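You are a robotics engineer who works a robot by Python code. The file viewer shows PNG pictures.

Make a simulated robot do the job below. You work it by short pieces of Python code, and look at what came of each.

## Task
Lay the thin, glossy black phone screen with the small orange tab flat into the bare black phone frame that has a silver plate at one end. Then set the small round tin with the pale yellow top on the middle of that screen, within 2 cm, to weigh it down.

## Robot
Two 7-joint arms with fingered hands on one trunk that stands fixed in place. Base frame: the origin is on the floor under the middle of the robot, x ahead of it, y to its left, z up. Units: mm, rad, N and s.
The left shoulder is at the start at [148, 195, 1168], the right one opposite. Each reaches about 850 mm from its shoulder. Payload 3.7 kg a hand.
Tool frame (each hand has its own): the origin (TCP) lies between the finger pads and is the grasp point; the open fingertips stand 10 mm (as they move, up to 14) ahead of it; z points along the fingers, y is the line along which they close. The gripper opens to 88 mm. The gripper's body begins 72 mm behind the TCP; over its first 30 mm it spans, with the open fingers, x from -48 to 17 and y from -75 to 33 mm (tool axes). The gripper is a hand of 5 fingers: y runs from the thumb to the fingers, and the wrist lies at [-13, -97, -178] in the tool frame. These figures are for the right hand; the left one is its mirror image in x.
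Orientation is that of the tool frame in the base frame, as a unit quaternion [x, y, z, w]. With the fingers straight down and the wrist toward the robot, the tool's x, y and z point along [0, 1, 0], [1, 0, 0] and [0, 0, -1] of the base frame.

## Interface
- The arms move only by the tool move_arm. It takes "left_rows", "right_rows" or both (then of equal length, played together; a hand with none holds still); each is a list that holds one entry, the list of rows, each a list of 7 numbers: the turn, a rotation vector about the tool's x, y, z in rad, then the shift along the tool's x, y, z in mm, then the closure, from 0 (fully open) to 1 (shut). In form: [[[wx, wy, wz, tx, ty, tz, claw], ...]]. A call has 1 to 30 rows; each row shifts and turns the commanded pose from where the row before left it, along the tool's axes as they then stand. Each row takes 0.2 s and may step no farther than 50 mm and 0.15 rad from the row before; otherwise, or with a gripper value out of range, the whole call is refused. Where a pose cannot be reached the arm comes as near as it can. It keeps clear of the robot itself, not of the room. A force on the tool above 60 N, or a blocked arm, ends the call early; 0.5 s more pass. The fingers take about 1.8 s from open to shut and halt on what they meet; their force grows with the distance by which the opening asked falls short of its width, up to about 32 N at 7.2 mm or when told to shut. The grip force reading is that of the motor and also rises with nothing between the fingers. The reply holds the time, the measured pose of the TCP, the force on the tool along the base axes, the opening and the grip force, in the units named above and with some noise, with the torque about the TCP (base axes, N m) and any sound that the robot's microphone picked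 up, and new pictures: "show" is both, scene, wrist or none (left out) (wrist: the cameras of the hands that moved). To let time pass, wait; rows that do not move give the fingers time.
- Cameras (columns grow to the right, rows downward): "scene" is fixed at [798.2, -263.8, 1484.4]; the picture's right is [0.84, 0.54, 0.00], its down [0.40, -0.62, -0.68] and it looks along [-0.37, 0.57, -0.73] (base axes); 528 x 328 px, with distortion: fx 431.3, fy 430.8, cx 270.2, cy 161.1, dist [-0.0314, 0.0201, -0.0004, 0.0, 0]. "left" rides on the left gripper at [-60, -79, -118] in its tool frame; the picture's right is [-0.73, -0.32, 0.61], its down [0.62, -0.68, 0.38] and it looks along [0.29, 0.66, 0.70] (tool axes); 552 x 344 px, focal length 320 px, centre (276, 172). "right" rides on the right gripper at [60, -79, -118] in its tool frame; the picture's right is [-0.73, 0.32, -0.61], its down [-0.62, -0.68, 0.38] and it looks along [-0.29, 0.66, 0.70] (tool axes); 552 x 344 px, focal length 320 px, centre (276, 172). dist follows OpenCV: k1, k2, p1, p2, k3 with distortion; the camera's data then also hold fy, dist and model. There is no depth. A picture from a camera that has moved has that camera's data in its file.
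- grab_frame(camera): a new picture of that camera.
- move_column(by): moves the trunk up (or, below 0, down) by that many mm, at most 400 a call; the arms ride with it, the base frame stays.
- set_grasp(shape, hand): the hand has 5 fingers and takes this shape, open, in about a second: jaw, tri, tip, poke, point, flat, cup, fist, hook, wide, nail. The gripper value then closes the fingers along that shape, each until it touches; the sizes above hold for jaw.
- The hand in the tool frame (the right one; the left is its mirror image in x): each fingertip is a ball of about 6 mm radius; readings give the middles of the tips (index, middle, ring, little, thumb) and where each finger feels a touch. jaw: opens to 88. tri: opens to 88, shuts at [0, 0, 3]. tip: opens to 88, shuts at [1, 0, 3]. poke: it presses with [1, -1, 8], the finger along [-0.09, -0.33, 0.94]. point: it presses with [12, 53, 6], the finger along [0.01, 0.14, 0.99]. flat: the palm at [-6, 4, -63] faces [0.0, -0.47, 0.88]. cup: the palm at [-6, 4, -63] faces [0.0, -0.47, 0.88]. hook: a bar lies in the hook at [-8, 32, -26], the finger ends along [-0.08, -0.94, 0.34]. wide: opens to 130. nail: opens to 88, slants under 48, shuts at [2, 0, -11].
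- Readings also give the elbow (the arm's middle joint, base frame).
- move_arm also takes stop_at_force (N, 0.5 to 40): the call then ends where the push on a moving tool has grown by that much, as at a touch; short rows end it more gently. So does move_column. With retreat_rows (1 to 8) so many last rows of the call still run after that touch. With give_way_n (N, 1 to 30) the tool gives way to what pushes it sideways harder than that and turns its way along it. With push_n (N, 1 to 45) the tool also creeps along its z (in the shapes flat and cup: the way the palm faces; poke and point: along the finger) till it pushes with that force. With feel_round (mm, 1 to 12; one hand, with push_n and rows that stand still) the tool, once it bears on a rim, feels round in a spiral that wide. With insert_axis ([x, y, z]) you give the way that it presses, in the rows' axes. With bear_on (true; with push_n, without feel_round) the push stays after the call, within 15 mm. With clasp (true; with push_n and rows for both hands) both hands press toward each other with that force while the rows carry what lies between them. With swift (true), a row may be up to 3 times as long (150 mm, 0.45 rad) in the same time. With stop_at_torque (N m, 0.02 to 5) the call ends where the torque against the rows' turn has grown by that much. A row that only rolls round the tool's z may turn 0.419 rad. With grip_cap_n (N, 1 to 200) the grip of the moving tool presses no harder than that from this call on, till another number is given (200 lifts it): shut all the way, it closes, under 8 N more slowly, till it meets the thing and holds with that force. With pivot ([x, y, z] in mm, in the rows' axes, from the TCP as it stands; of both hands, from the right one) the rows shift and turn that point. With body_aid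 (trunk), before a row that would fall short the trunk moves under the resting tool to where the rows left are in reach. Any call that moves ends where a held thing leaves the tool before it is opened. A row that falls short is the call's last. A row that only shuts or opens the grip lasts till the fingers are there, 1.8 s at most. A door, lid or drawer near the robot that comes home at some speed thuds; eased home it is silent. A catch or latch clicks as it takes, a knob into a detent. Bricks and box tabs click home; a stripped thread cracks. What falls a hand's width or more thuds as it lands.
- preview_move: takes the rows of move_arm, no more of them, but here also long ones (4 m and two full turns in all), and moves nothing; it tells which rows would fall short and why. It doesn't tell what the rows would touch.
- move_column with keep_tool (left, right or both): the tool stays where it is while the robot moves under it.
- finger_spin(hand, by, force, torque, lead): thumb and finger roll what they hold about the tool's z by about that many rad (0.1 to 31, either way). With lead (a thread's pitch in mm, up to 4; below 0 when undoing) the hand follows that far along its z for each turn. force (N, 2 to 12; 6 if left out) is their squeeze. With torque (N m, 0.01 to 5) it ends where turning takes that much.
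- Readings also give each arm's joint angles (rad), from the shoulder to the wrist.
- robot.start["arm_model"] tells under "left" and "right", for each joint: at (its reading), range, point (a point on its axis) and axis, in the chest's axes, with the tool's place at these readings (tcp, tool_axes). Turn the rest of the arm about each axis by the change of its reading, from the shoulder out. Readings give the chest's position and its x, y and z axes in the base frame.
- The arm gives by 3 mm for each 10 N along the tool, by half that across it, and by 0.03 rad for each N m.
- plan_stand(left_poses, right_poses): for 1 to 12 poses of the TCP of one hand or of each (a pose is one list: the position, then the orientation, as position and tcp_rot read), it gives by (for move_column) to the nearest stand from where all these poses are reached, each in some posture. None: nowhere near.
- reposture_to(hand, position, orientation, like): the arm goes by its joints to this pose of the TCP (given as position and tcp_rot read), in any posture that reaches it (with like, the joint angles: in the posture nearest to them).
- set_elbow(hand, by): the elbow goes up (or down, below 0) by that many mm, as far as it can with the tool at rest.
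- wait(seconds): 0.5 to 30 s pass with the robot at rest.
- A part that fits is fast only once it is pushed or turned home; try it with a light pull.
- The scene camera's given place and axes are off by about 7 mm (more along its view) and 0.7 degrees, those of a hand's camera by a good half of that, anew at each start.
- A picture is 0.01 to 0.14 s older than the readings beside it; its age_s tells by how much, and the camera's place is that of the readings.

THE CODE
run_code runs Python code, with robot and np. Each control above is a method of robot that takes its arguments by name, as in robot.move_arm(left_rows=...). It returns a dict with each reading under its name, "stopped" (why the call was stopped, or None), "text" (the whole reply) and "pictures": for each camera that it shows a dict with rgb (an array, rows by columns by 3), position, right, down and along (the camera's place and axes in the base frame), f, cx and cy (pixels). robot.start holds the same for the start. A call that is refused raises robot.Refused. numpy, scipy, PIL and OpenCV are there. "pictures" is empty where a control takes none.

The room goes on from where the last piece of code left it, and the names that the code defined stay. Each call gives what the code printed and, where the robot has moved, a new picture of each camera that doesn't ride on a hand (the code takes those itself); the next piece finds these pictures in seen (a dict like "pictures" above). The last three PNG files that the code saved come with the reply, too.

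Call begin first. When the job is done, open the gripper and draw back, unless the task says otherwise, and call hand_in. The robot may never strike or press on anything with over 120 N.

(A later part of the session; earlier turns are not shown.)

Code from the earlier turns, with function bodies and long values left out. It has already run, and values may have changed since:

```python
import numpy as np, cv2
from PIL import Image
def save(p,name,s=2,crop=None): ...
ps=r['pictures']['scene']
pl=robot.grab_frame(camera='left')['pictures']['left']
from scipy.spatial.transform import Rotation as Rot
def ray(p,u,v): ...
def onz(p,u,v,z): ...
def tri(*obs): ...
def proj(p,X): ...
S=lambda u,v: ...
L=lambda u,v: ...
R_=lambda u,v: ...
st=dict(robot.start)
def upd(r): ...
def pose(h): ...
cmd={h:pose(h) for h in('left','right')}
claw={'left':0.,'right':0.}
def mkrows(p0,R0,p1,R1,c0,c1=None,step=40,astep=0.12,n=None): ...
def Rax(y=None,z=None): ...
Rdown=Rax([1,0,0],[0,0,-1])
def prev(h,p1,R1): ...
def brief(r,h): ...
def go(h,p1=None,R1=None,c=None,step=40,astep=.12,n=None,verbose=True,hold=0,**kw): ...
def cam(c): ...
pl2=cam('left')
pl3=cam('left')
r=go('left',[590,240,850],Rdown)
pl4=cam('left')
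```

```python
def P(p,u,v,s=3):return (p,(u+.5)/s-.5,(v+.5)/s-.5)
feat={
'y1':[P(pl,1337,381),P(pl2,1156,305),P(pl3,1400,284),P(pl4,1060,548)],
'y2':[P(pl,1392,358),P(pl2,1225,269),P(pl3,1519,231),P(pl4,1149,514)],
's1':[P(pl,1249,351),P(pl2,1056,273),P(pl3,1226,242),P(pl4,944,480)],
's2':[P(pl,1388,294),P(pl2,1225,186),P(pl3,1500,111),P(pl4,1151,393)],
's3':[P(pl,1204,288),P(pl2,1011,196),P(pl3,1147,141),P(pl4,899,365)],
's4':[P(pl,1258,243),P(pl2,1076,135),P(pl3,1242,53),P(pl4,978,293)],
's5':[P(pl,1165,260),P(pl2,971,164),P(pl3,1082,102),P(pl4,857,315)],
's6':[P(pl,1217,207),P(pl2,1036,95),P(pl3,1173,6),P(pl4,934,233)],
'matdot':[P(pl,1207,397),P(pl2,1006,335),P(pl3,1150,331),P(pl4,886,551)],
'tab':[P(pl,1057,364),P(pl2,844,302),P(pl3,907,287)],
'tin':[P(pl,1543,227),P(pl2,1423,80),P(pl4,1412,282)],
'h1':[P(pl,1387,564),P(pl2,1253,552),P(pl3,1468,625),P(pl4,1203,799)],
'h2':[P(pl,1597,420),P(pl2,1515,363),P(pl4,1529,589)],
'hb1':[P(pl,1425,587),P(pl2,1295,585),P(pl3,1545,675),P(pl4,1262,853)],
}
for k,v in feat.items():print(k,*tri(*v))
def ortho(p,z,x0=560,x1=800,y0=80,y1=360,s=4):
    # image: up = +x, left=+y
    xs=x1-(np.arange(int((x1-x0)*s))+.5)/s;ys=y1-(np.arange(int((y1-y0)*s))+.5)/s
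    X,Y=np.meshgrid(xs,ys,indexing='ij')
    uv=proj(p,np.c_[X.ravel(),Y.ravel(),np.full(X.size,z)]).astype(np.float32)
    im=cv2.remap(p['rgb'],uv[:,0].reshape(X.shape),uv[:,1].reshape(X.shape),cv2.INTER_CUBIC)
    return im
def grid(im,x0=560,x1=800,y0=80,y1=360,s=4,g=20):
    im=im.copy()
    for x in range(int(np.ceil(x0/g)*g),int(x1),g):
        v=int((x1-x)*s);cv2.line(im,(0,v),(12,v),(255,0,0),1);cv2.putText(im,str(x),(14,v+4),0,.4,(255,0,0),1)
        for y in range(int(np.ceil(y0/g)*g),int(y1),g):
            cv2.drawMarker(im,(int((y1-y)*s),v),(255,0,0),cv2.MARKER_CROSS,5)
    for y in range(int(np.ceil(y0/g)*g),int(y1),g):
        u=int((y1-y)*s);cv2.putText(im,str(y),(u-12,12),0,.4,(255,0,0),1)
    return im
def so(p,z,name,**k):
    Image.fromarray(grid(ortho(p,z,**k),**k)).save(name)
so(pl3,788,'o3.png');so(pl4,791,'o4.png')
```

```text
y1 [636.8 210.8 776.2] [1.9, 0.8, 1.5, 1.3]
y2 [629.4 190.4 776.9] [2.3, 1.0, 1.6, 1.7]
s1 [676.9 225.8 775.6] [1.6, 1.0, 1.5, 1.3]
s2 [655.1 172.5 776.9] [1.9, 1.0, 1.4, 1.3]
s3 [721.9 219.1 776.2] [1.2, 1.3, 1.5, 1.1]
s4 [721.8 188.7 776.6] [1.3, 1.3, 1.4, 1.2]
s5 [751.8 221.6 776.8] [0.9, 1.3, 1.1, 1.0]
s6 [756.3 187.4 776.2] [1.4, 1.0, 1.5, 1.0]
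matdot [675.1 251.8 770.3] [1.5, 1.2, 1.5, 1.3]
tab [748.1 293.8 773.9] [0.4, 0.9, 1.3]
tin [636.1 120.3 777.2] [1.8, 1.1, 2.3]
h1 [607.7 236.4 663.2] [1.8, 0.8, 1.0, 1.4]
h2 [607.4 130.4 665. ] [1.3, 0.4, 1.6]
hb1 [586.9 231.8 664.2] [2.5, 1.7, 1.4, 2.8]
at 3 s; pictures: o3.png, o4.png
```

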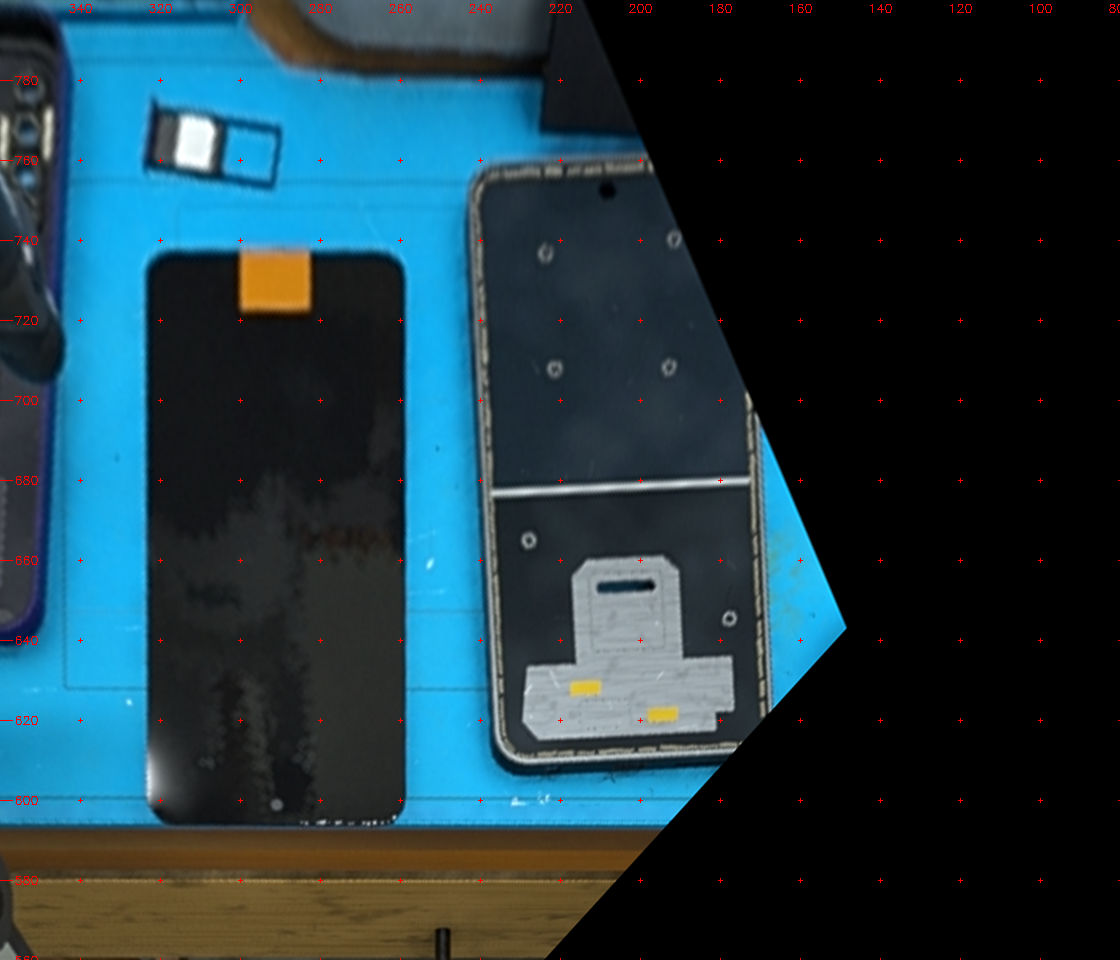

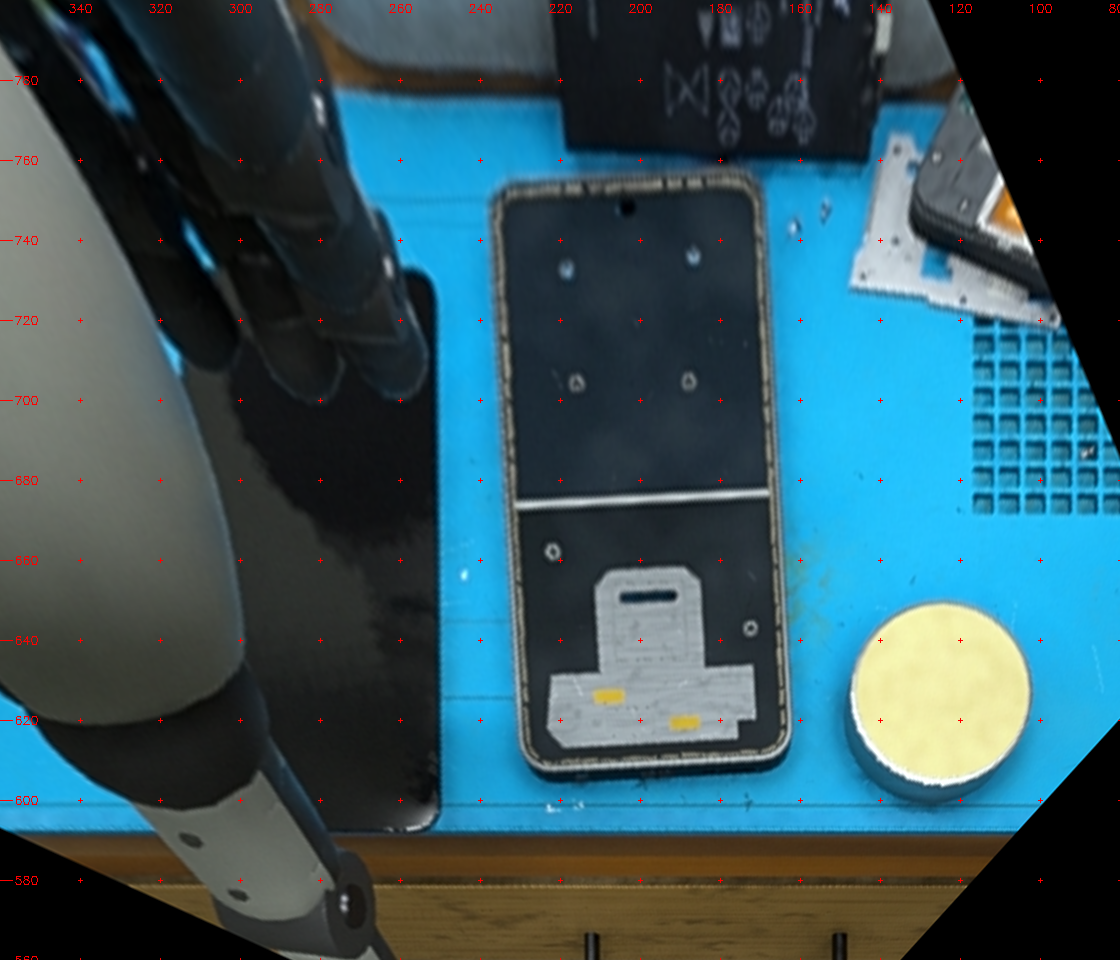

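```python
def camtool(h):
    p=cam(h);t,R=pose(h)
    return R.inv().apply(p['position']-t),R.inv().as_matrix()@np.c_[p['right'],p['down'],p['along']]
CT={h:camtool(h) for h in('left','right')}
print(CT)
def lookpos(h,target,R,d,px):
    c,M=CT[h];v=M@np.array([(px[0]-276)/320.4,(px[1]-172)/320.4,1]);v/=np.linalg.norm(v)
    return np.array(target)-R.apply(c+v*d)
def Rz(a):return Rot.from_euler('z',a,degrees=True)
def Ry(a):return Rot.from_euler('y',a,degrees=True)
def Rx(a):return Rot.from_euler('x',a,degrees=True)
viewsL=[pl,pl2,pl3,pl4]
cands=[(Rz(-35)*Rdown,290,(400,130)),(Rz(-60)*Ry(15)*Rdown,290,(380,150)),(Rz(-20)*Ry(30)*Rdown,290,(380,140)),(Rz(20)*Ry(15)*Rdown,290,(380,140)),(Ry(-35)*Rdown,290,(400,200))]
for R,d,px in cands:
    p=lookpos('left',[680,230,775],R,d,px);print(p.round(),(p+R.apply([13,-97,-178])).round());prev('left',p,R)
```

```text
{'left': (array([ -61.52941976,  -80.02941976, -120.70046594]), array([[-0.72635878,  0.62335819,  0.28951546],
       [-0.32345878, -0.68164181,  0.65631546],
       [ 0.60641632,  0.38301833,  0.6967392 ]])), 'right': (array([  60. ,  -79.6, -118.6]), array([[-0.7264, -0.6234, -0.2895],
       [ 0.3232, -0.6814,  0.6566],
       [-0.6066,  0.3835,  0.6964]]))}
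[656. 346. 891.] [ 584.  412. 1069.]
every row is in reach
left fingertips at the last pose, as now bent (base frame): [[692.0, 314.0, 888.0], [701.0, 325.0, 887.0], [709.0, 336.0, 890.0], [715.0, 348.0, 906.0], [614.0, 375.0, 890.0]]
[705. 304. 911.] [ 693.  351. 1108.]
every row is in reach
left fingertips at the last pose, as now bent (base frame): [[724.0, 261.0, 896.0], [736.0, 267.0, 894.0], [749.0, 273.0, 897.0], [761.0, 278.0, 913.0], [680.0, 346.0, 922.0]]
[682. 297. 919.] [ 691.  308. 1122.]
every row is in reach
left fingertips at the last pose, as now bent (base frame): [[719.0, 278.0, 892.0], [724.0, 291.0, 891.0], [730.0, 304.0, 893.0], [741.0, 314.0, 908.0], [641.0, 312.0, 943.0]]
[604. 270. 909.] [ 555.  266. 1106.]
every row is in reach
left fingertips at the last pose, as now bent (base frame): [[649.0, 282.0, 893.0], [645.0, 295.0, 892.0], [641.0, 309.0, 895.0], [639.0, 322.0, 911.0], [558.0, 254.0, 920.0]]
[561. 275. 862.] [380. 288. 952.]
every row is in reach
left fingertips at the last pose, as now bent (base frame): [[602.0, 270.0, 888.0], [604.0, 284.0, 888.0], [602.0, 298.0, 890.0], [591.0, 311.0, 902.0], [520.0, 275.0, 832.0]]
at 3 s; pictures: scene
```

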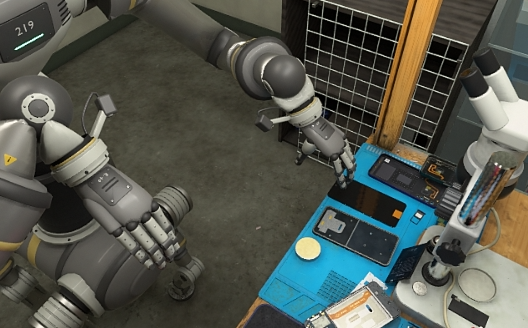

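```python
poses=[([610,270,900],Rz(-35)*Rdown),([600,250,920],Rz(-15)*Ry(20)*Rdown),([590,250,900],Rz(20)*Ry(10)*Rdown),([560,275,862],Ry(-35)*Rdown),([570,300,870],Rz(-30)*Ry(-25)*Rx(-15)*Rdown)]
for p,R in poses:
    print('wrist',(p+R.apply([13,-97,-178])).round())
    r=go('left',p,R);upd(robot.wait(seconds=.5));print(st['left_position'])
    viewsL.append(cam('left'))
im=np.vstack([np.hstack([viewsL[4]['rgb'],viewsL[5]['rgb']]),np.hstack([viewsL[6]['rgb'],viewsL[7]['rgb']]),np.hstack([viewsL[8]['rgb'],viewsL[3]['rgb']])])
Image.fromarray(im).save('m.png')
```

```text
wrist [ 538.  336. 1078.]
t 5.2 stop None pos [609.2, 270.1, 900.4] F [0.7, 0.4, 0.4] T [0.01, 0.01, 0.02] w 87.6 g 0.0
 err [-0.8  0.1  0.4] [0.002 0.001 0.002]
[609.3, 270.1, 900.4]
wrist [ 574.  270. 1120.]
t 7.1 stop None pos [598.3, 250.7, 919.5] F [0.2, -0.1, 0.1] T [-0.03, 0.0, -0.04] w 87.6 g 0.0
 err [-1.7  0.7 -0.5] [ 0.001 -0.001  0.001]
[598.5, 250.8, 919.6]
wrist [ 525.  240. 1092.]
t 9.1 stop None pos [589.2, 250.9, 900.0] F [-0.4, -0.9, -0.2] T [0.02, 0.0, -0.02] w 87.6 g 0.0
 err [-0.8  0.9  0. ] [0.    0.002 0.003]
[589.2, 250.8, 899.8]
wrist [378. 288. 952.]
t 11.7 stop None pos [559.6, 275.5, 862.8] F [-0.9, 0.1, 0.9] T [0.03, -0.02, 0.01] w 87.6 g 0.1
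 err [-0.4  0.5  0.8] [0.004 0.    0.003]
[558.7, 275.4, 861.1]
wrist [461. 430. 982.]
t 14.9 stop None pos [568.9, 301.3, 868.6] F [-0.1, 0.4, 0.0] T [-0.02, 0.01, 0.02] w 87.6 g 0.0
 err [-1.1  1.3 -1.4] [0.003 0.002 0.003]
[568.9, 301.1, 868.5]
at 15 s; pictures: scene, m.png
```

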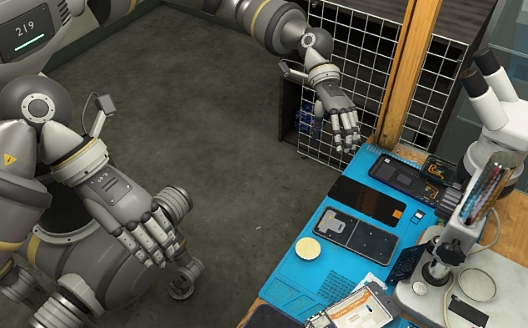

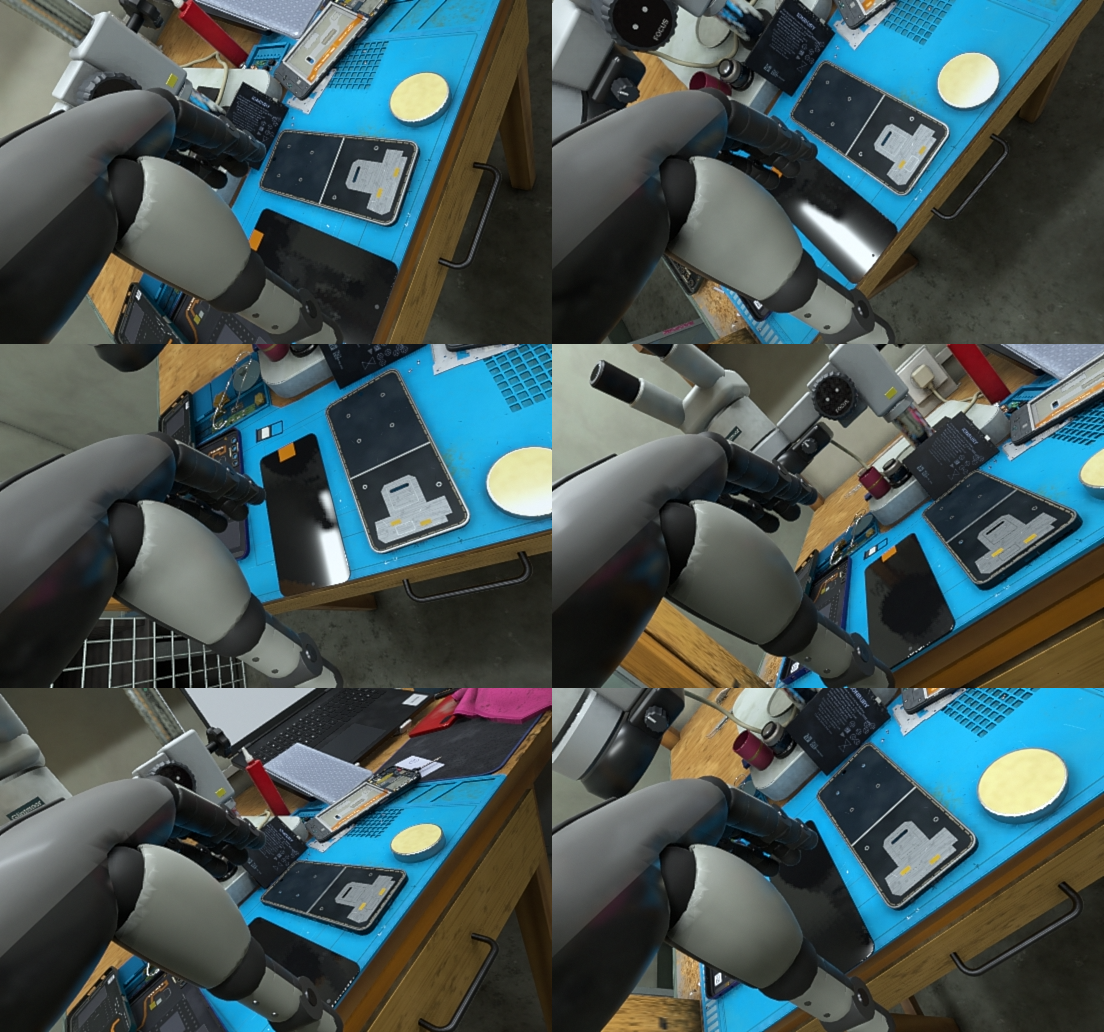

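```python
from scipy.optimize import least_squares
def patch(p,X,half,s=4):
    return ortho(p,X[2],x0=X[0]-half,x1=X[0]+half,y0=X[1]-half,y1=X[1]+half,s=s)
def match(pref,X,p,half=7,srch=9,s=4):
    uv=proj(p,X)[0]
    if not(8<uv[0]<p['rgb'].shape[1]-8 and 8<uv[1]<p['rgb'].shape[0]-8):return None
    T=patch(pref,X,half,s).astype(np.float32);I=patch(p,X,half+srch,s).astype(np.float32)
    res=cv2.matchTemplate(I,T,cv2.TM_CCOEFF_NORMED);_,m,_,loc=cv2.minMaxLoc(res)
    u,v=loc
    if not(0<u<res.shape[1]-1 and 0<v<res.shape[0]-1):return None
    du=.5*(res[v,u-1]-res[v,u+1])/(res[v,u-1]-2*res[v,u]+res[v,u+1]);dv=.5*(res[v-1,u]-res[v+1,u])/(res[v-1,u]-2*res[v,u]+res[v+1,u])
    Xn=np.array([X[0]+srch-(v+dv)/s,X[1]+srch-(u+du)/s,X[2]])
    return proj(p,Xn)[0],m
FE={}
for k in['y1','y2','s1','s2','s3','s4','s5','s6']:
    FE[k]=(pl4,onz(*feat[k][3],776.3),7 if k[0]=='y' else 5)
FE['slot']=(pl4,onz(*P(pl4,1043,446),776.3),12)
FE['tin']=(pl4,onz(*feat['tin'][2],779),30)
FE['tab']=(pl3,onz(*feat['tab'][2],774),14)
FE['sim']=(pl3,onz(*P(pl3,818,275),771),14)
FE['md']=(pl4,onz(*P(pl4,1085,675),771),8)
FE['grid']=(pl4,onz(*P(pl4,1290,140),771),9)
FE['plate']=(pl4,onz(*P(pl4,1058,135),771),10)
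FE['dot']=(pl4,onz(*feat['matdot'][3],771),5)
obs=[]
for k,(pr_,X,half) in FE.items():
    ms=[]
    for i,p in enumerate(viewsL):
        m=match(pr_,X,p,half,6 if k=='grid' else 9)
        ms.append(None if m is None else round(m[1],2))
        if m is not None and m[1]>.6:obs.append((k,i,m[0]))
    print(k,X.round(1),ms)
def corr(p,d):
    M=np.c_[p['right'],p['down'],p['along']];q=dict(p)
    q['position']=np.array(p['position'])+M@d[3:6];M2=M@Rot.from_rotvec(d[:3]).as_matrix()
    q['right'],q['down'],q['along']=M2.T
    return q
keys=list(FE)
def res(x):
    d=x[:6];X=x[6:6+3*len(keys)].reshape(-1,3);e=x[6+3*len(keys):].reshape(-1,6)
    V=[corr(corr(p,d),e[i]) for i,p in enumerate(viewsL)]
    r=[(proj(V[i],X[keys.index(k)])[0]-uv)/.25 for k,i,uv in obs]
    return np.r_[np.ravel(r),d[:3]/.008,d[3:]/4,(e[:,:3]/.001).ravel(),(e[:,3:]/.3).ravel()]
x0=np.r_[np.zeros(6),np.ravel([FE[k][1] for k in keys]),np.zeros(6*len(viewsL))]
sol=least_squares(res,x0,loss='soft_l1',x_scale='jac')
dL=sol.x[:6];print(dL);Xf=dict(zip(keys,sol.x[6:6+3*len(keys)].reshape(-1,3)))
for k in keys:print(k,Xf[k].round(1))
rr=sol.fun[:2*len(obs)].reshape(-1,2)*.25;print(np.median(np.abs(rr)),[(o[0],o[1],r.round(1)) for o,r in zip(obs,rr) if np.abs(r).max()>1])
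print(sol.x[6+3*len(keys):].reshape(-1,6).round(4))
```

```text
y1 [635.4 210.1 776.3] [0.93, 0.92, 0.98, 1.0, 0.98, 0.93, 0.93, 0.89, 0.9]
y2 [628.2 189.4 776.3] [0.97, 0.98, 0.99, 1.0, 1.0, 0.99, 0.99, 0.97, 0.97]
s1 [674.6 225.4 776.3] [0.91, 0.91, 0.97, 1.0, 0.95, 0.92, 0.99, 0.89, 0.91]
s2 [654.1 171.8 776.3] [0.87, 0.92, 0.96, 1.0, 0.94, 0.96, 0.98, 0.93, 0.89]
s3 [720.2 218.8 776.3] [0.92, 0.94, 0.96, 1.0, 0.95, 0.94, 0.96, 0.94, 0.87]
s4 [720.5 188.3 776.3] [0.9, 0.95, 0.93, 1.0, 0.96, 0.93, 0.96, 0.95, 0.85]
s5 [750.8 221.5 776.3] [0.84, 0.83, 0.85, 1.0, 0.9, 0.91, 0.9, 0.79, 0.91]
s6 [754.4 187.3 776.3] [0.93, 0.94, None, 1.0, 0.84, 0.94, 0.87, 0.88, 0.86]
slot [662.3 199.3 776.3] [0.98, 0.99, 0.99, 1.0, 0.99, 0.99, 0.99, 0.98, 0.98]
tin [632.5 120.  779. ] [0.93, 0.82, None, 1.0, 0.96, 0.94, 0.52, None, 0.91]
tab [746.5 292.8 774. ] [0.99, 0.99, 1.0, None, 0.91, 0.39, 1.0, 0.98, 0.4]
sim [787.7 315.6 771. ] [0.98, 0.99, 1.0, 0.28, 0.19, None, 0.98, 0.95, None]
md [608.3 222.4 771. ] [0.94, 0.97, 0.98, 1.0, 0.98, 0.9, 0.89, 0.96, 0.97]
grid [691.8 107.6 771. ] [0.9, None, None, 1.0, 0.93, 0.95, 0.96, 0.58, 0.86]
plate [754.8 141.7 771. ] [0.98, None, None, 1.0, 0.99, 0.99, 0.99, 0.97, 0.96]
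dot [672.8 251.1 771. ] [0.91, 0.94, 0.96, 1.0, 0.97, 0.96, 0.94, 0.91, 0.91]
[-8.80603587e-03  1.22368913e-02  3.68878805e-03  2.71858823e-01
  1.27241981e+00  4.01232098e+00]
y1 [634.  211.6 771.7]
y2 [626.8 190.9 771.6]
s1 [672.6 226.6 771.5]
s2 [652.4 173.4 771.5]
s3 [716.9 219.8 771.5]
s4 [717.3 189.5 771.5]
s5 [746.9 222.2 771.3]
s6 [750.2 188.5 771.6]
slot [660.3 200.6 771.7]
tin [630.2 122.3 775.9]
tab [743.1 293.3 768.3]
sim [780.8 315.3 767. ]
md [607.3 223.8 766.2]
grid [689.6 109.6 766. ]
plate [749.4 143.7 767.1]
dot [671.2 251.9 766. ]
0.05590357342893526 []
[[ 1.400e-03  1.000e-04 -5.000e-04  1.900e-03 -2.682e-01 -6.750e-02]
 [-2.000e-04  1.400e-03  2.000e-04  2.041e-01  4.300e-03  1.740e-01]
 [-2.000e-04  2.000e-04  1.000e-04  8.520e-02 -3.030e-02  8.136e-01]
 [-3.000e-04 -6.000e-04  5.000e-04 -2.507e-01  1.083e-01  6.661e-01]
 [ 6.000e-04 -7.000e-04  0.000e+00 -4.400e-01 -2.844e-01 -9.910e-02]
 [-9.000e-04  4.000e-04  4.000e-04  1.194e-01  5.080e-01 -5.160e-02]
 [-1.000e-04 -1.800e-03 -5.000e-04 -7.501e-01  8.570e-02 -5.584e-01]
 [ 0.000e+00  6.000e-04 -3.000e-04  2.554e-01 -9.100e-02 -1.594e-01]
 [-0.000e+00  1.000e-04  0.000e+00  1.929e-01  8.680e-02 -7.590e-02]]
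at 15 s; pictures: none, as the robot has not moved
```

```python
E=sol.x[6+3*len(keys):].reshape(-1,6)
VL=[corr(corr(p,dL),E[i]) for i,p in enumerate(viewsL)]
kw=dict(x0=585,x1=785,y0=150,y1=340,s=6)
so(VL[6],768,'a.png',**kw);so(VL[3],773,'b.png',**kw)
save(viewsL[7],'c.png',6,(290,100,552,344))
```

```text
at 15 s; pictures: a.png, b.png, c.png
```

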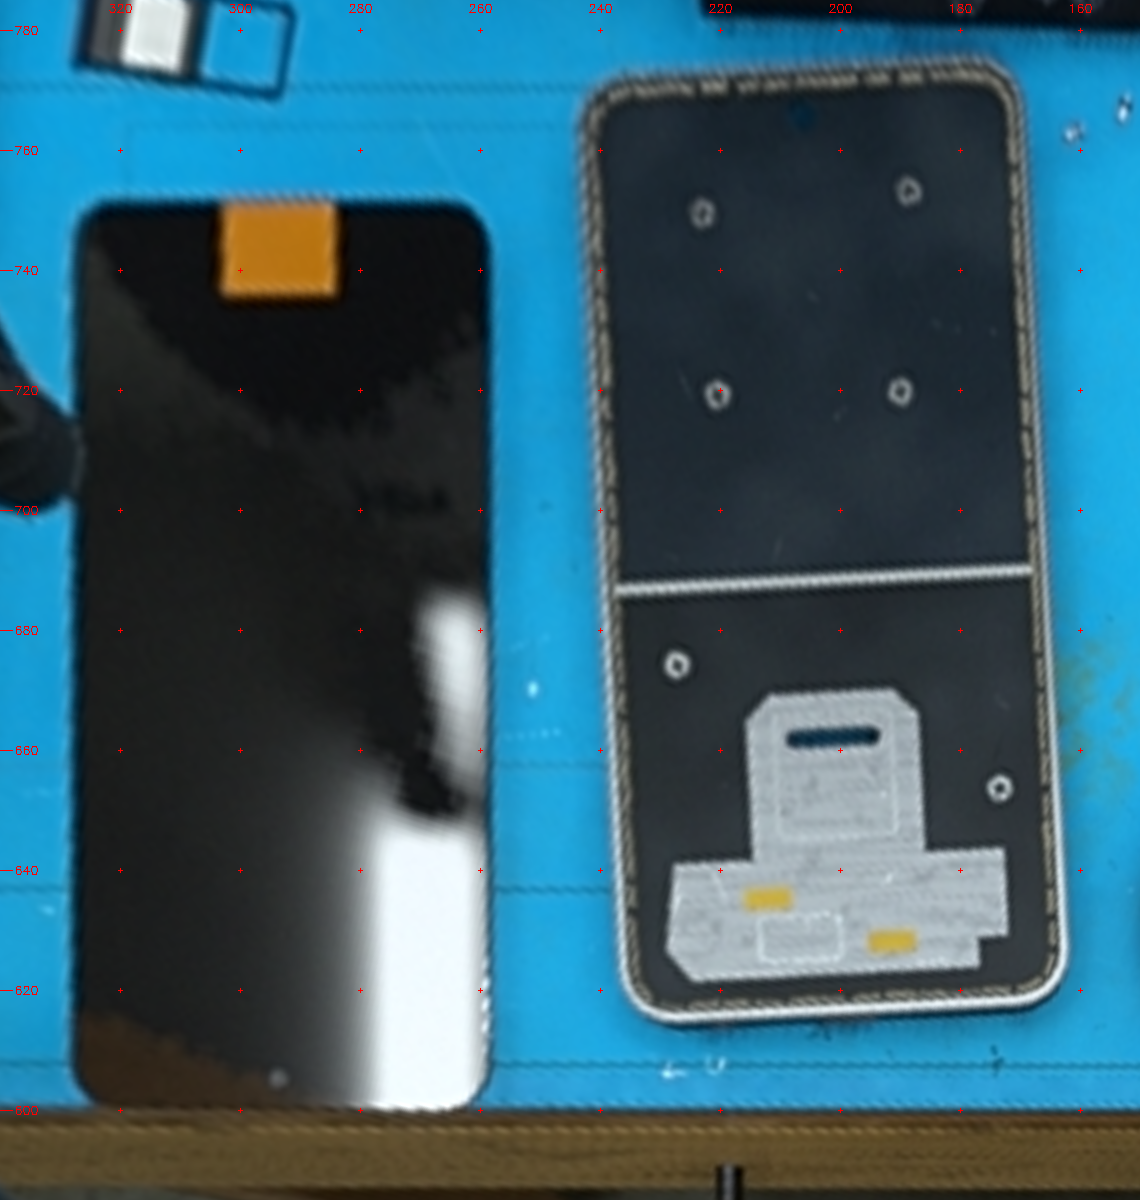

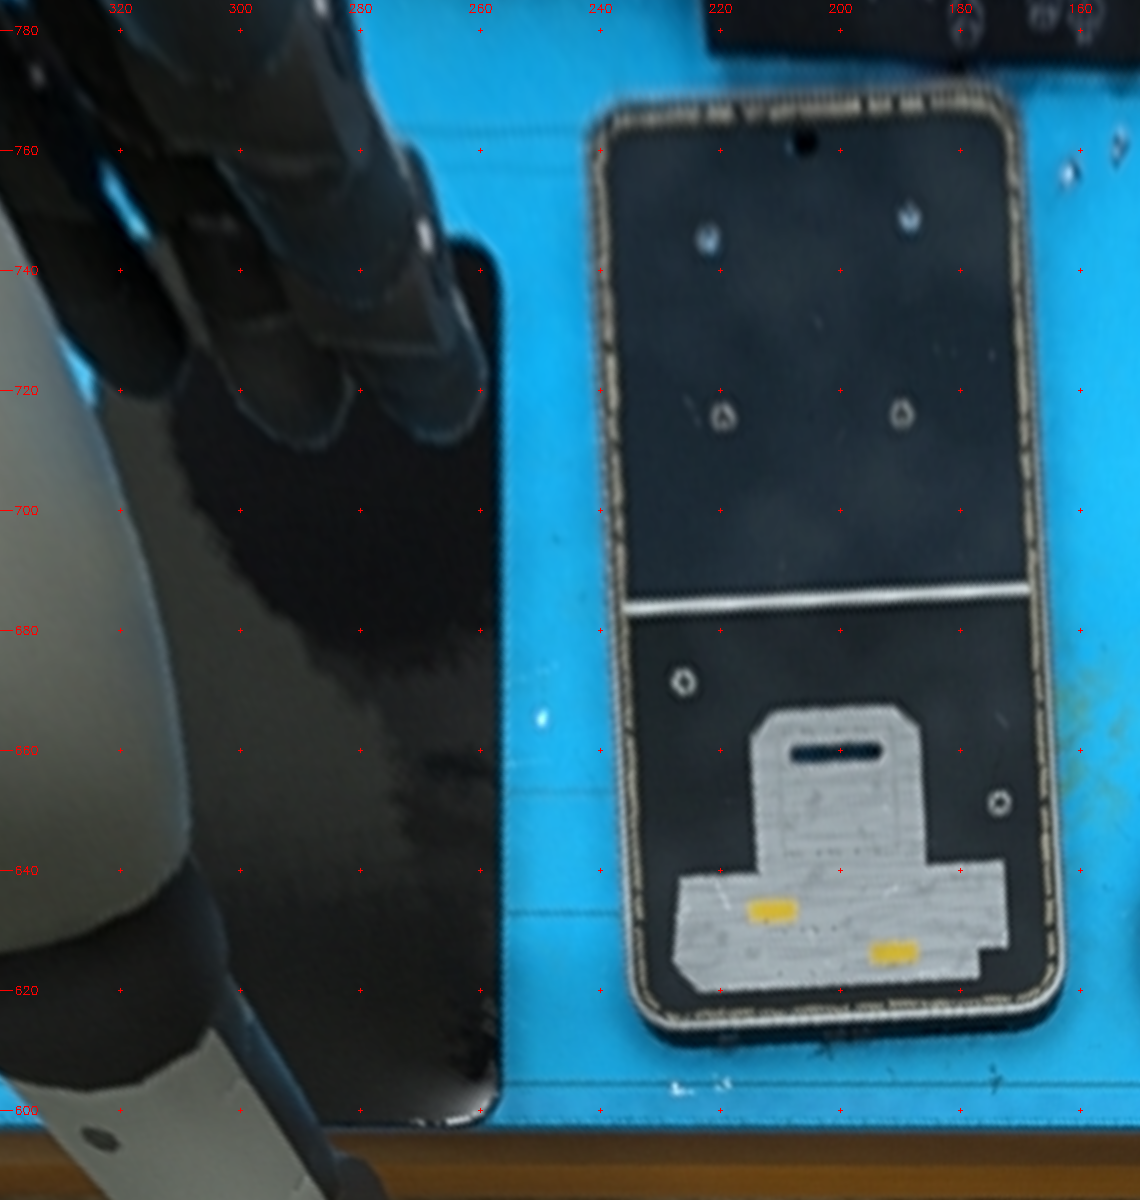

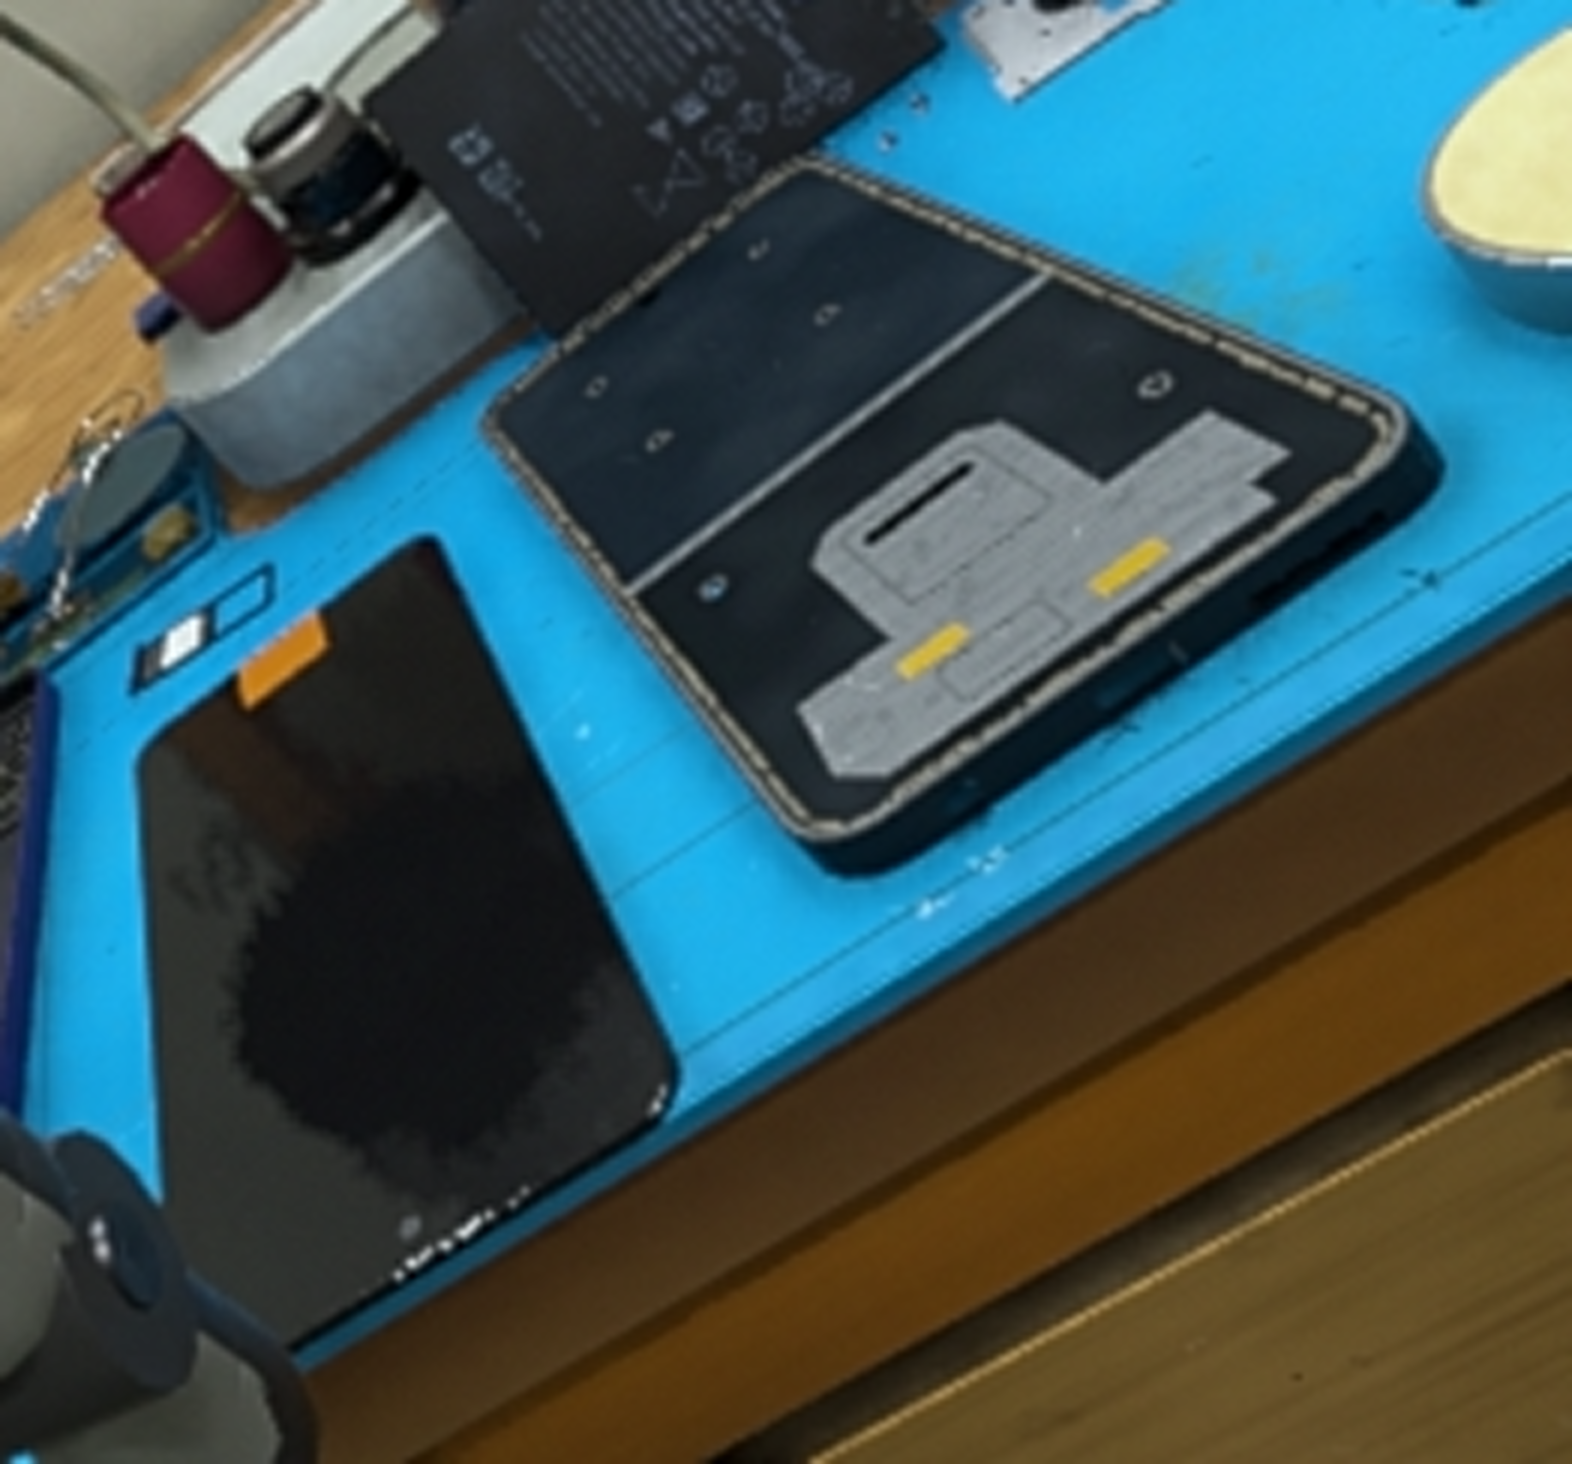

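```python
print('focus',tri((VL[5],643-552,20),(VL[7],834-552,398-344)))
print('small knob',tri((VL[5],625-552,92),(VL[7],812-552,443-344),(VL[3],655-552,718-688)))
print('eyep',tri((VL[0],104,4),(VL[7],597-552,374-344)))
print('objective bottom', tri((VL[1],410/3,188/3),(VL[2],330/3,138/3)))
# scene camera fit
so_=[]
for k,(pr_,X,half) in FE.items():
    if k in('y1','y2','s1','s2','s3','s4','s5','s6','dot','md'):continue
    m=match(VL[[id(v) for v in viewsL].index(id(pr_))],Xf[k],ps,half+3,25 if k!='grid' else 20);print(k,m,proj(ps,Xf[k]))
    if m and m[1]>.75:so_.append((Xf[k],m[0]))
f=lambda d:np.r_[np.ravel([(proj(corr(ps,d),X)[0]-uv)/.3 for X,uv in so_]),d[:3]/.012,d[3:]/8]
s=least_squares(f,np.zeros(6),loss='soft_l1',x_scale='jac');dS=s.x;print(dS,s.fun.round(1))
Rh=Rax([0,0,1],[1,0,0])
for p in([540,293,767],[583,293,767],[583,198,775],[583,198,800]):
    prev('left',p,Rh)
for a in(30,50,70):
    R=Rz(a)*Ry(15)*Rdown;p=lookpos('right',[680,205,772],R,290,(170,150));print(a,p.round(),(p+R.apply([-13,-97,-178])).round(),(p+R.apply([60,-79,-118])).round());prev('right',p,R)
```

```text
focus (array([805.6, 232. , 924.6]), [0.1, 0.1])
small knob (array([813.2, 288.2, 907.6]), [2.3, 3.3, 1.0])
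eyep (array([ 765.9,  390.2, 1103.1]), [1.6, 1.6])
objective bottom (array([827.4, 391. , 893.1]), [0.3, 0.3])
slot (array([339.56176819, 226.75881351]), 0.9648235440254211) [[340.30959531 234.81928848]]
tin (array([306.42541953, 247.74508521]), 0.8275889754295349) [[307.09067406 256.02346664]]
tab (array([396.9008642 , 213.72972297]), 0.9768478870391846) [[397.84505395 221.7117464 ]]
sim (array([418.21365928, 214.79929701]), 0.9489049911499023) [[419.48264938 222.8932573 ]]
grid (array([331.386451  , 270.21170443]), 0.7837403416633606) [[331.7378685  279.63073698]]
plate (array([369.140441  , 272.39634728]), 0.925578236579895) [[370.00891973 281.21502007]]
[-7.70471596e-03  1.79955783e-03  2.21493819e-03 -6.42555858e-01
  8.28596975e+00 -3.77706339e+00] [ 0.2 -0.2  0.7 -0.4 -0.4 -0.1  0.3  0.  -0.8  2.2  0.  -0.3 -0.6  0.1
  0.2 -0.1  1.  -0.5]
every row is in reach
left fingertips at the last pose, as now bent (base frame): [[541.0, 288.0, 815.0], [542.0, 302.0, 816.0], [539.0, 316.0, 816.0], [523.0, 329.0, 814.0], [540.0, 293.0, 716.0]]
every row is in reach
left fingertips at the last pose, as now bent (base frame): [[584.0, 288.0, 815.0], [585.0, 302.0, 816.0], [582.0, 316.0, 816.0], [566.0, 329.0, 814.0], [583.0, 293.0, 716.0]]
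every row is in reach
left fingertips at the last pose, as now bent (base frame): [[584.0, 193.0, 823.0], [585.0, 207.0, 824.0], [582.0, 221.0, 824.0], [566.0, 234.0, 822.0], [583.0, 198.0, 724.0]]
every row is in reach
left fingertips at the last pose, as now bent (base frame): [[585.0, 193.0, 848.0], [585.0, 207.0, 849.0], [582.0, 221.0, 849.0], [566.0, 234.0, 847.0], [583.0, 198.0, 749.0]]
30 [666. 129. 910.] [ 631.   94. 1107.] [ 596.  159. 1045.]
every row is in reach
right fingertips at the last pose, as now bent (base frame): [[704.0, 158.0, 895.0], [711.0, 146.0, 894.0], [719.0, 134.0, 897.0], [728.0, 124.0, 913.0], [624.0, 106.0, 922.0]]
50 [692. 129. 910.] [ 672.   84. 1107.] [ 617.  133. 1045.]
every row is in reach
right fingertips at the last pose, as now bent (base frame): [[719.0, 169.0, 895.0], [730.0, 160.0, 894.0], [741.0, 152.0, 897.0], [753.0, 145.0, 913.0], [661.0, 93.0, 922.0]]
70 [718. 138. 910.] [ 713.   89. 1107.] [ 646.  115. 1045.]
every row is in reach
right fingertips at the last pose, as now bent (base frame): [[729.0, 184.0, 895.0], [743.0, 180.0, 894.0], [756.0, 176.0, 897.0], [769.0, 174.0, 913.0], [701.0, 93.0, 922.0]]
at 15 s; pictures: scene
```

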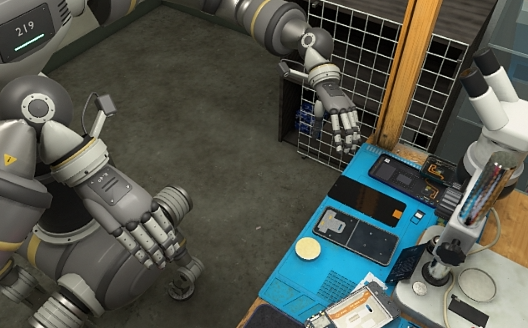

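```python
def camL():return corr(cam('left'),dL)
def camS():return corr(cam('scene'),dS)
go('left',[600,290.6,850],Rdown)
go('left',[622,290.6,790],Rdown,hold=2)
r=upd(robot.wait(seconds=1));brief(r,'left');F0=np.array(r['left_ft_force'])
r=go('left',[622,290.6,772],n=12,stop_at_force=2)
r=upd(robot.wait(seconds=.6));brief(r,'left')
p=camL();save(p,'l.png',2)
```

```text
t 17.2 stop None pos [598.5, 290.4, 847.8] F [-0.1, -0.5, -0.1] T [0.01, -0.02, 0.01] w 87.6 g 0.0
 err [-1.5 -0.2 -2.2] [0.003 0.003 0.003]
t 18.1 stop None pos [621.7, 290.6, 788.5] F [0.1, 0.4, -0.7] T [-0.03, -0.03, 0.0] w 87.6 g 0.2
 err [-0.3  0.  -1.5] [0.004 0.001 0.001]
t 19.1 stop None pos [621.6, 290.7, 788.6] F [0.6, 0.2, 1.2] T [-0.01, 0.0, 0.01] w 87.6 g 0.1
time: 22.0
left_position: [621.2, 290.8, 773.4]
left_tcp_rot: [0.707, 0.708, 0.002, -0.001]
left_ft_force: [-0.9, -0.4, 0.6]
left_wrist_torque: [0.0, -0.03, -0.01]
left_width: 87.6
left_grasp_force: 0.1
left_shape: jaw
left_fingertips: [[-4.7, 49.2, 2.6], [9.5, 50.2, 3.0], [23.1, 50.8, 0.2], [36.6, 48.5, -15.7], [0.1, -50.7, 0.7]]
left_touch: [-, [7.3, 53.5, 9.7], -, -, -]
left_joint angles: [0.611, 0.791, -0.442, 1.794, 0.517, -1.105, 0.531]
left_elbow: [239.7, 419.9, 942.3]
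right_position: [488.8, -95.1, 991.0]
right_tcp_rot: [0.707, 0.707, 0.0, 0.0]
right_ft_force: [0.6, 0.2, 0.4]
right_wrist_torque: [0.0, 0.0, -0.02]
right_width: 87.6
right_grasp_force: 0.1
right_shape: jaw
right_fingertips: [[5.6, 49.0, 1.7], [-8.6, 49.7, 4.0], [-23.1, 49.3, -0.4], [-36.9, 48.3, -16.1], [-0.3, -50.2, 1.5]]
right_joint angles: [1.311, 0.663, -0.951, 2.503, 0.726, -2.012, 1.325]
right_elbow: [385.9, -379.5, 1024.9]
left joints allow a turn about the tool's z of: [3.316, -3.491]
trunk travel left (down, up): [-189.0, 226.0]
chest position: [128.5, 0.3, 1174.2]
chest axes: [[0.9433, 0.0, -0.3319], [0.0, 1.0, 0.0], [0.3319, 0.0, 0.9433]]
stopped in row 12 (left hand): the force on the tool changed by as much as was asked; the commanded pose now lies on the row's line, as far along as the tool got
t 22.0 stop stopped in row 12 (left hand): the force on the tool changed by as much as was asked; the commanded pose now lies on the row's line, as far along as the tool got pos [621.2, 290.8, 773.4] F [-0.9, -0.4, 0.6] T [0.0, -0.03, -0.01] w 87.6 g 0.1
 err [-0.8  0.2  1.4] [ 0.004 -0.001  0.001]
t 22.6 stop None pos [621.3, 290.8, 773.5] F [-0.7, -1.0, 0.6] T [-0.02, 0.01, -0.02] w 87.6 g 0.0
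at 23 s; pictures: scene, l.png
```

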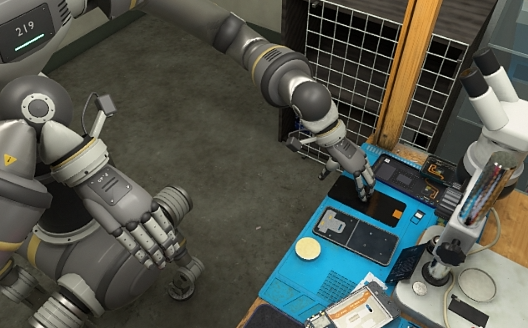

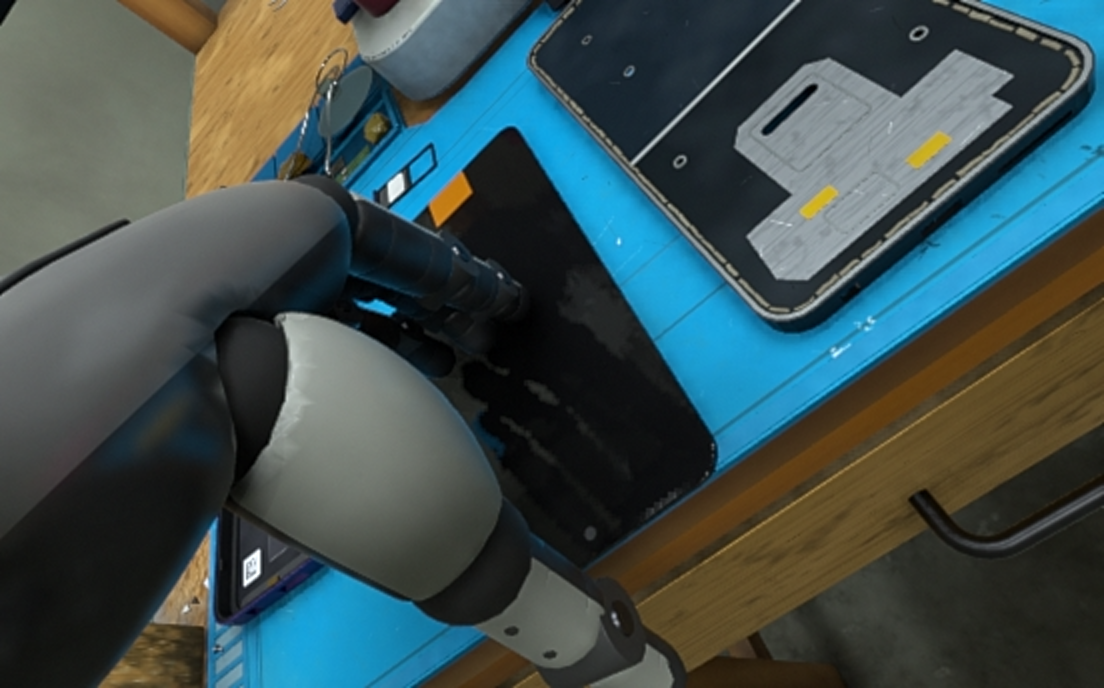

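```python
r=go('left',n=4,push_n=3,verbose=False);brief(r,'left');print(r.get('left_touch'),r['left_fingertips'])
p0=camL()
r=go('left',cmd['left'][0]+[-12,0,0],n=6,push_n=3,verbose=False);brief(r,'left');print(r.get('left_touch'),r['left_fingertips'])
p=camL();save(p,'l.png',2)
```

```text
t 23.5 stop None pos [622.2, 291.0, 774.1] F [-0.4, -0.1, 2.8] T [0.01, -0.16, 0.0] w 87.4 g 0.0
[None, [6.8, 52.4, 8.7], None, None, None] [[-4.7, 49.2, 2.6], [9.5, 50.2, 3.0], [23.1, 50.8, 0.2], [36.6, 48.5, -15.7], [0.1, -50.7, 0.7]]
t 25.2 stop None pos [610.7, 290.9, 774.0] F [0.3, 0.4, 3.1] T [0.01, -0.15, -0.02] w 86.6 g 0.0
[None, [6.8, 50.8, 9.0], None, None, None] [[-4.7, 49.2, 2.6], [10.3, 49.3, 2.4], [23.1, 50.8, 0.2], [36.6, 48.5, -15.7], [0.1, -50.7, 0.7]]
at 25 s; pictures: scene, l.png
```

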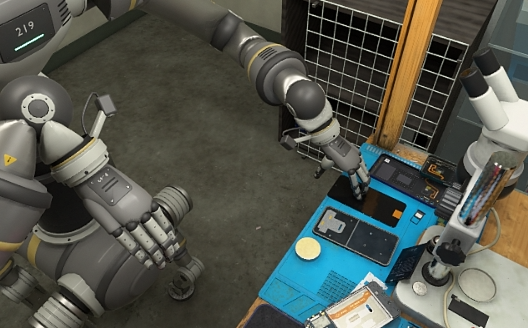

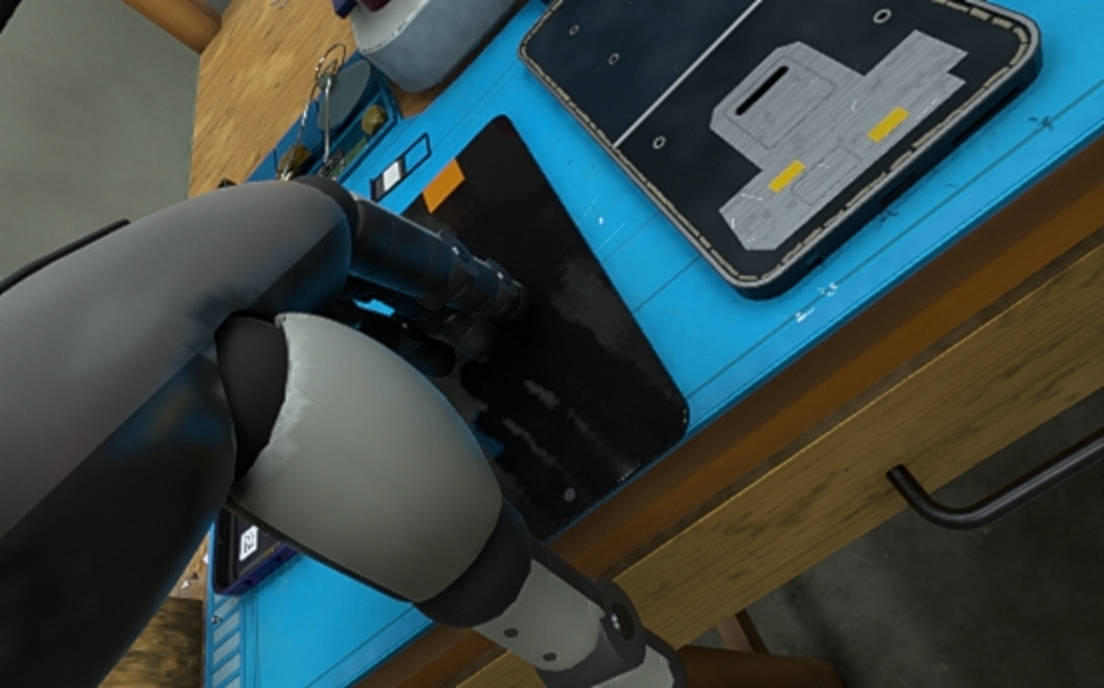

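```python
r=upd(robot.wait(seconds=1));brief(r,'left')
kw=dict(x0=560,x1=785,y0=150,y1=340,s=4)
a=grid(ortho(p0,768,**kw),**kw);b=grid(ortho(p,768,**kw),**kw)
Image.fromarray(np.hstack([a,b])).save('a.png')
go('left',cmd['left'][0]+[0,0,40],Rdown)
r=upd(robot.set_grasp(shape='poke',hand='left'));print(r['text'])
p=camL();save(p,'l.png',2)
```

```text
t 26.2 stop None pos [609.8, 290.1, 775.4] F [0.1, 0.3, 3.5] T [0.04, -0.2, 0.1] w 87.4 g 0.0
t 26.9 stop None pos [610.0, 290.7, 812.1] F [-0.5, 0.1, -1.2] T [0.03, -0.02, -0.02] w 87.9 g 0.1
 err [-0.7 -0.2 -1.9] [0.001 0.01  0.006]
time: 28.5
left_position: [610.3, 290.5, 812.2]
left_tcp_rot: [0.705, 0.709, -0.003, -0.004]
left_ft_force: [0.0, 0.0, -0.8]
left_wrist_torque: [0.04, 0.01, 0.03]
left_width: 0.0
left_grasp_force: 0.0
left_shape: poke
left_fingertips: [[-2.0, 5.3, 4.1], [8.3, -2.5, -37.2], [21.9, -6.2, -41.2], [32.9, -7.4, -44.9], [-9.8, 1.6, -33.5]]
left_joint angles: [0.62, 0.84, -0.405, 1.902, 0.569, -1.206, 0.555]
left_elbow: [237.5, 435.9, 954.4]
right_position: [488.8, -95.0, 991.1]
right_tcp_rot: [0.707, 0.707, 0.0, 0.0]
right_ft_force: [0.5, -0.3, 1.2]
right_wrist_torque: [0.0, -0.02, 0.03]
right_width: 87.6
right_grasp_force: 0.0
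right_shape: jaw
right_fingertips: [[5.6, 49.0, 1.7], [-8.6, 49.7, 4.0], [-23.1, 49.3, -0.4], [-36.9, 48.3, -16.1], [-0.3, -50.2, 1.5]]
right_joint angles: [1.311, 0.663, -0.951, 2.503, 0.726, -2.012, 1.325]
right_elbow: [385.9, -379.5, 1024.9]
trunk travel left (down, up): [-189.0, 226.0]
chest position: [128.6, 0.3, 1174.2]
chest axes: [[0.9433, 0.0, -0.3319], [0.0, 1.0, 0.0], [0.3319, 0.0, 0.9433]]
at 28 s; pictures: scene, a.png, l.png
```

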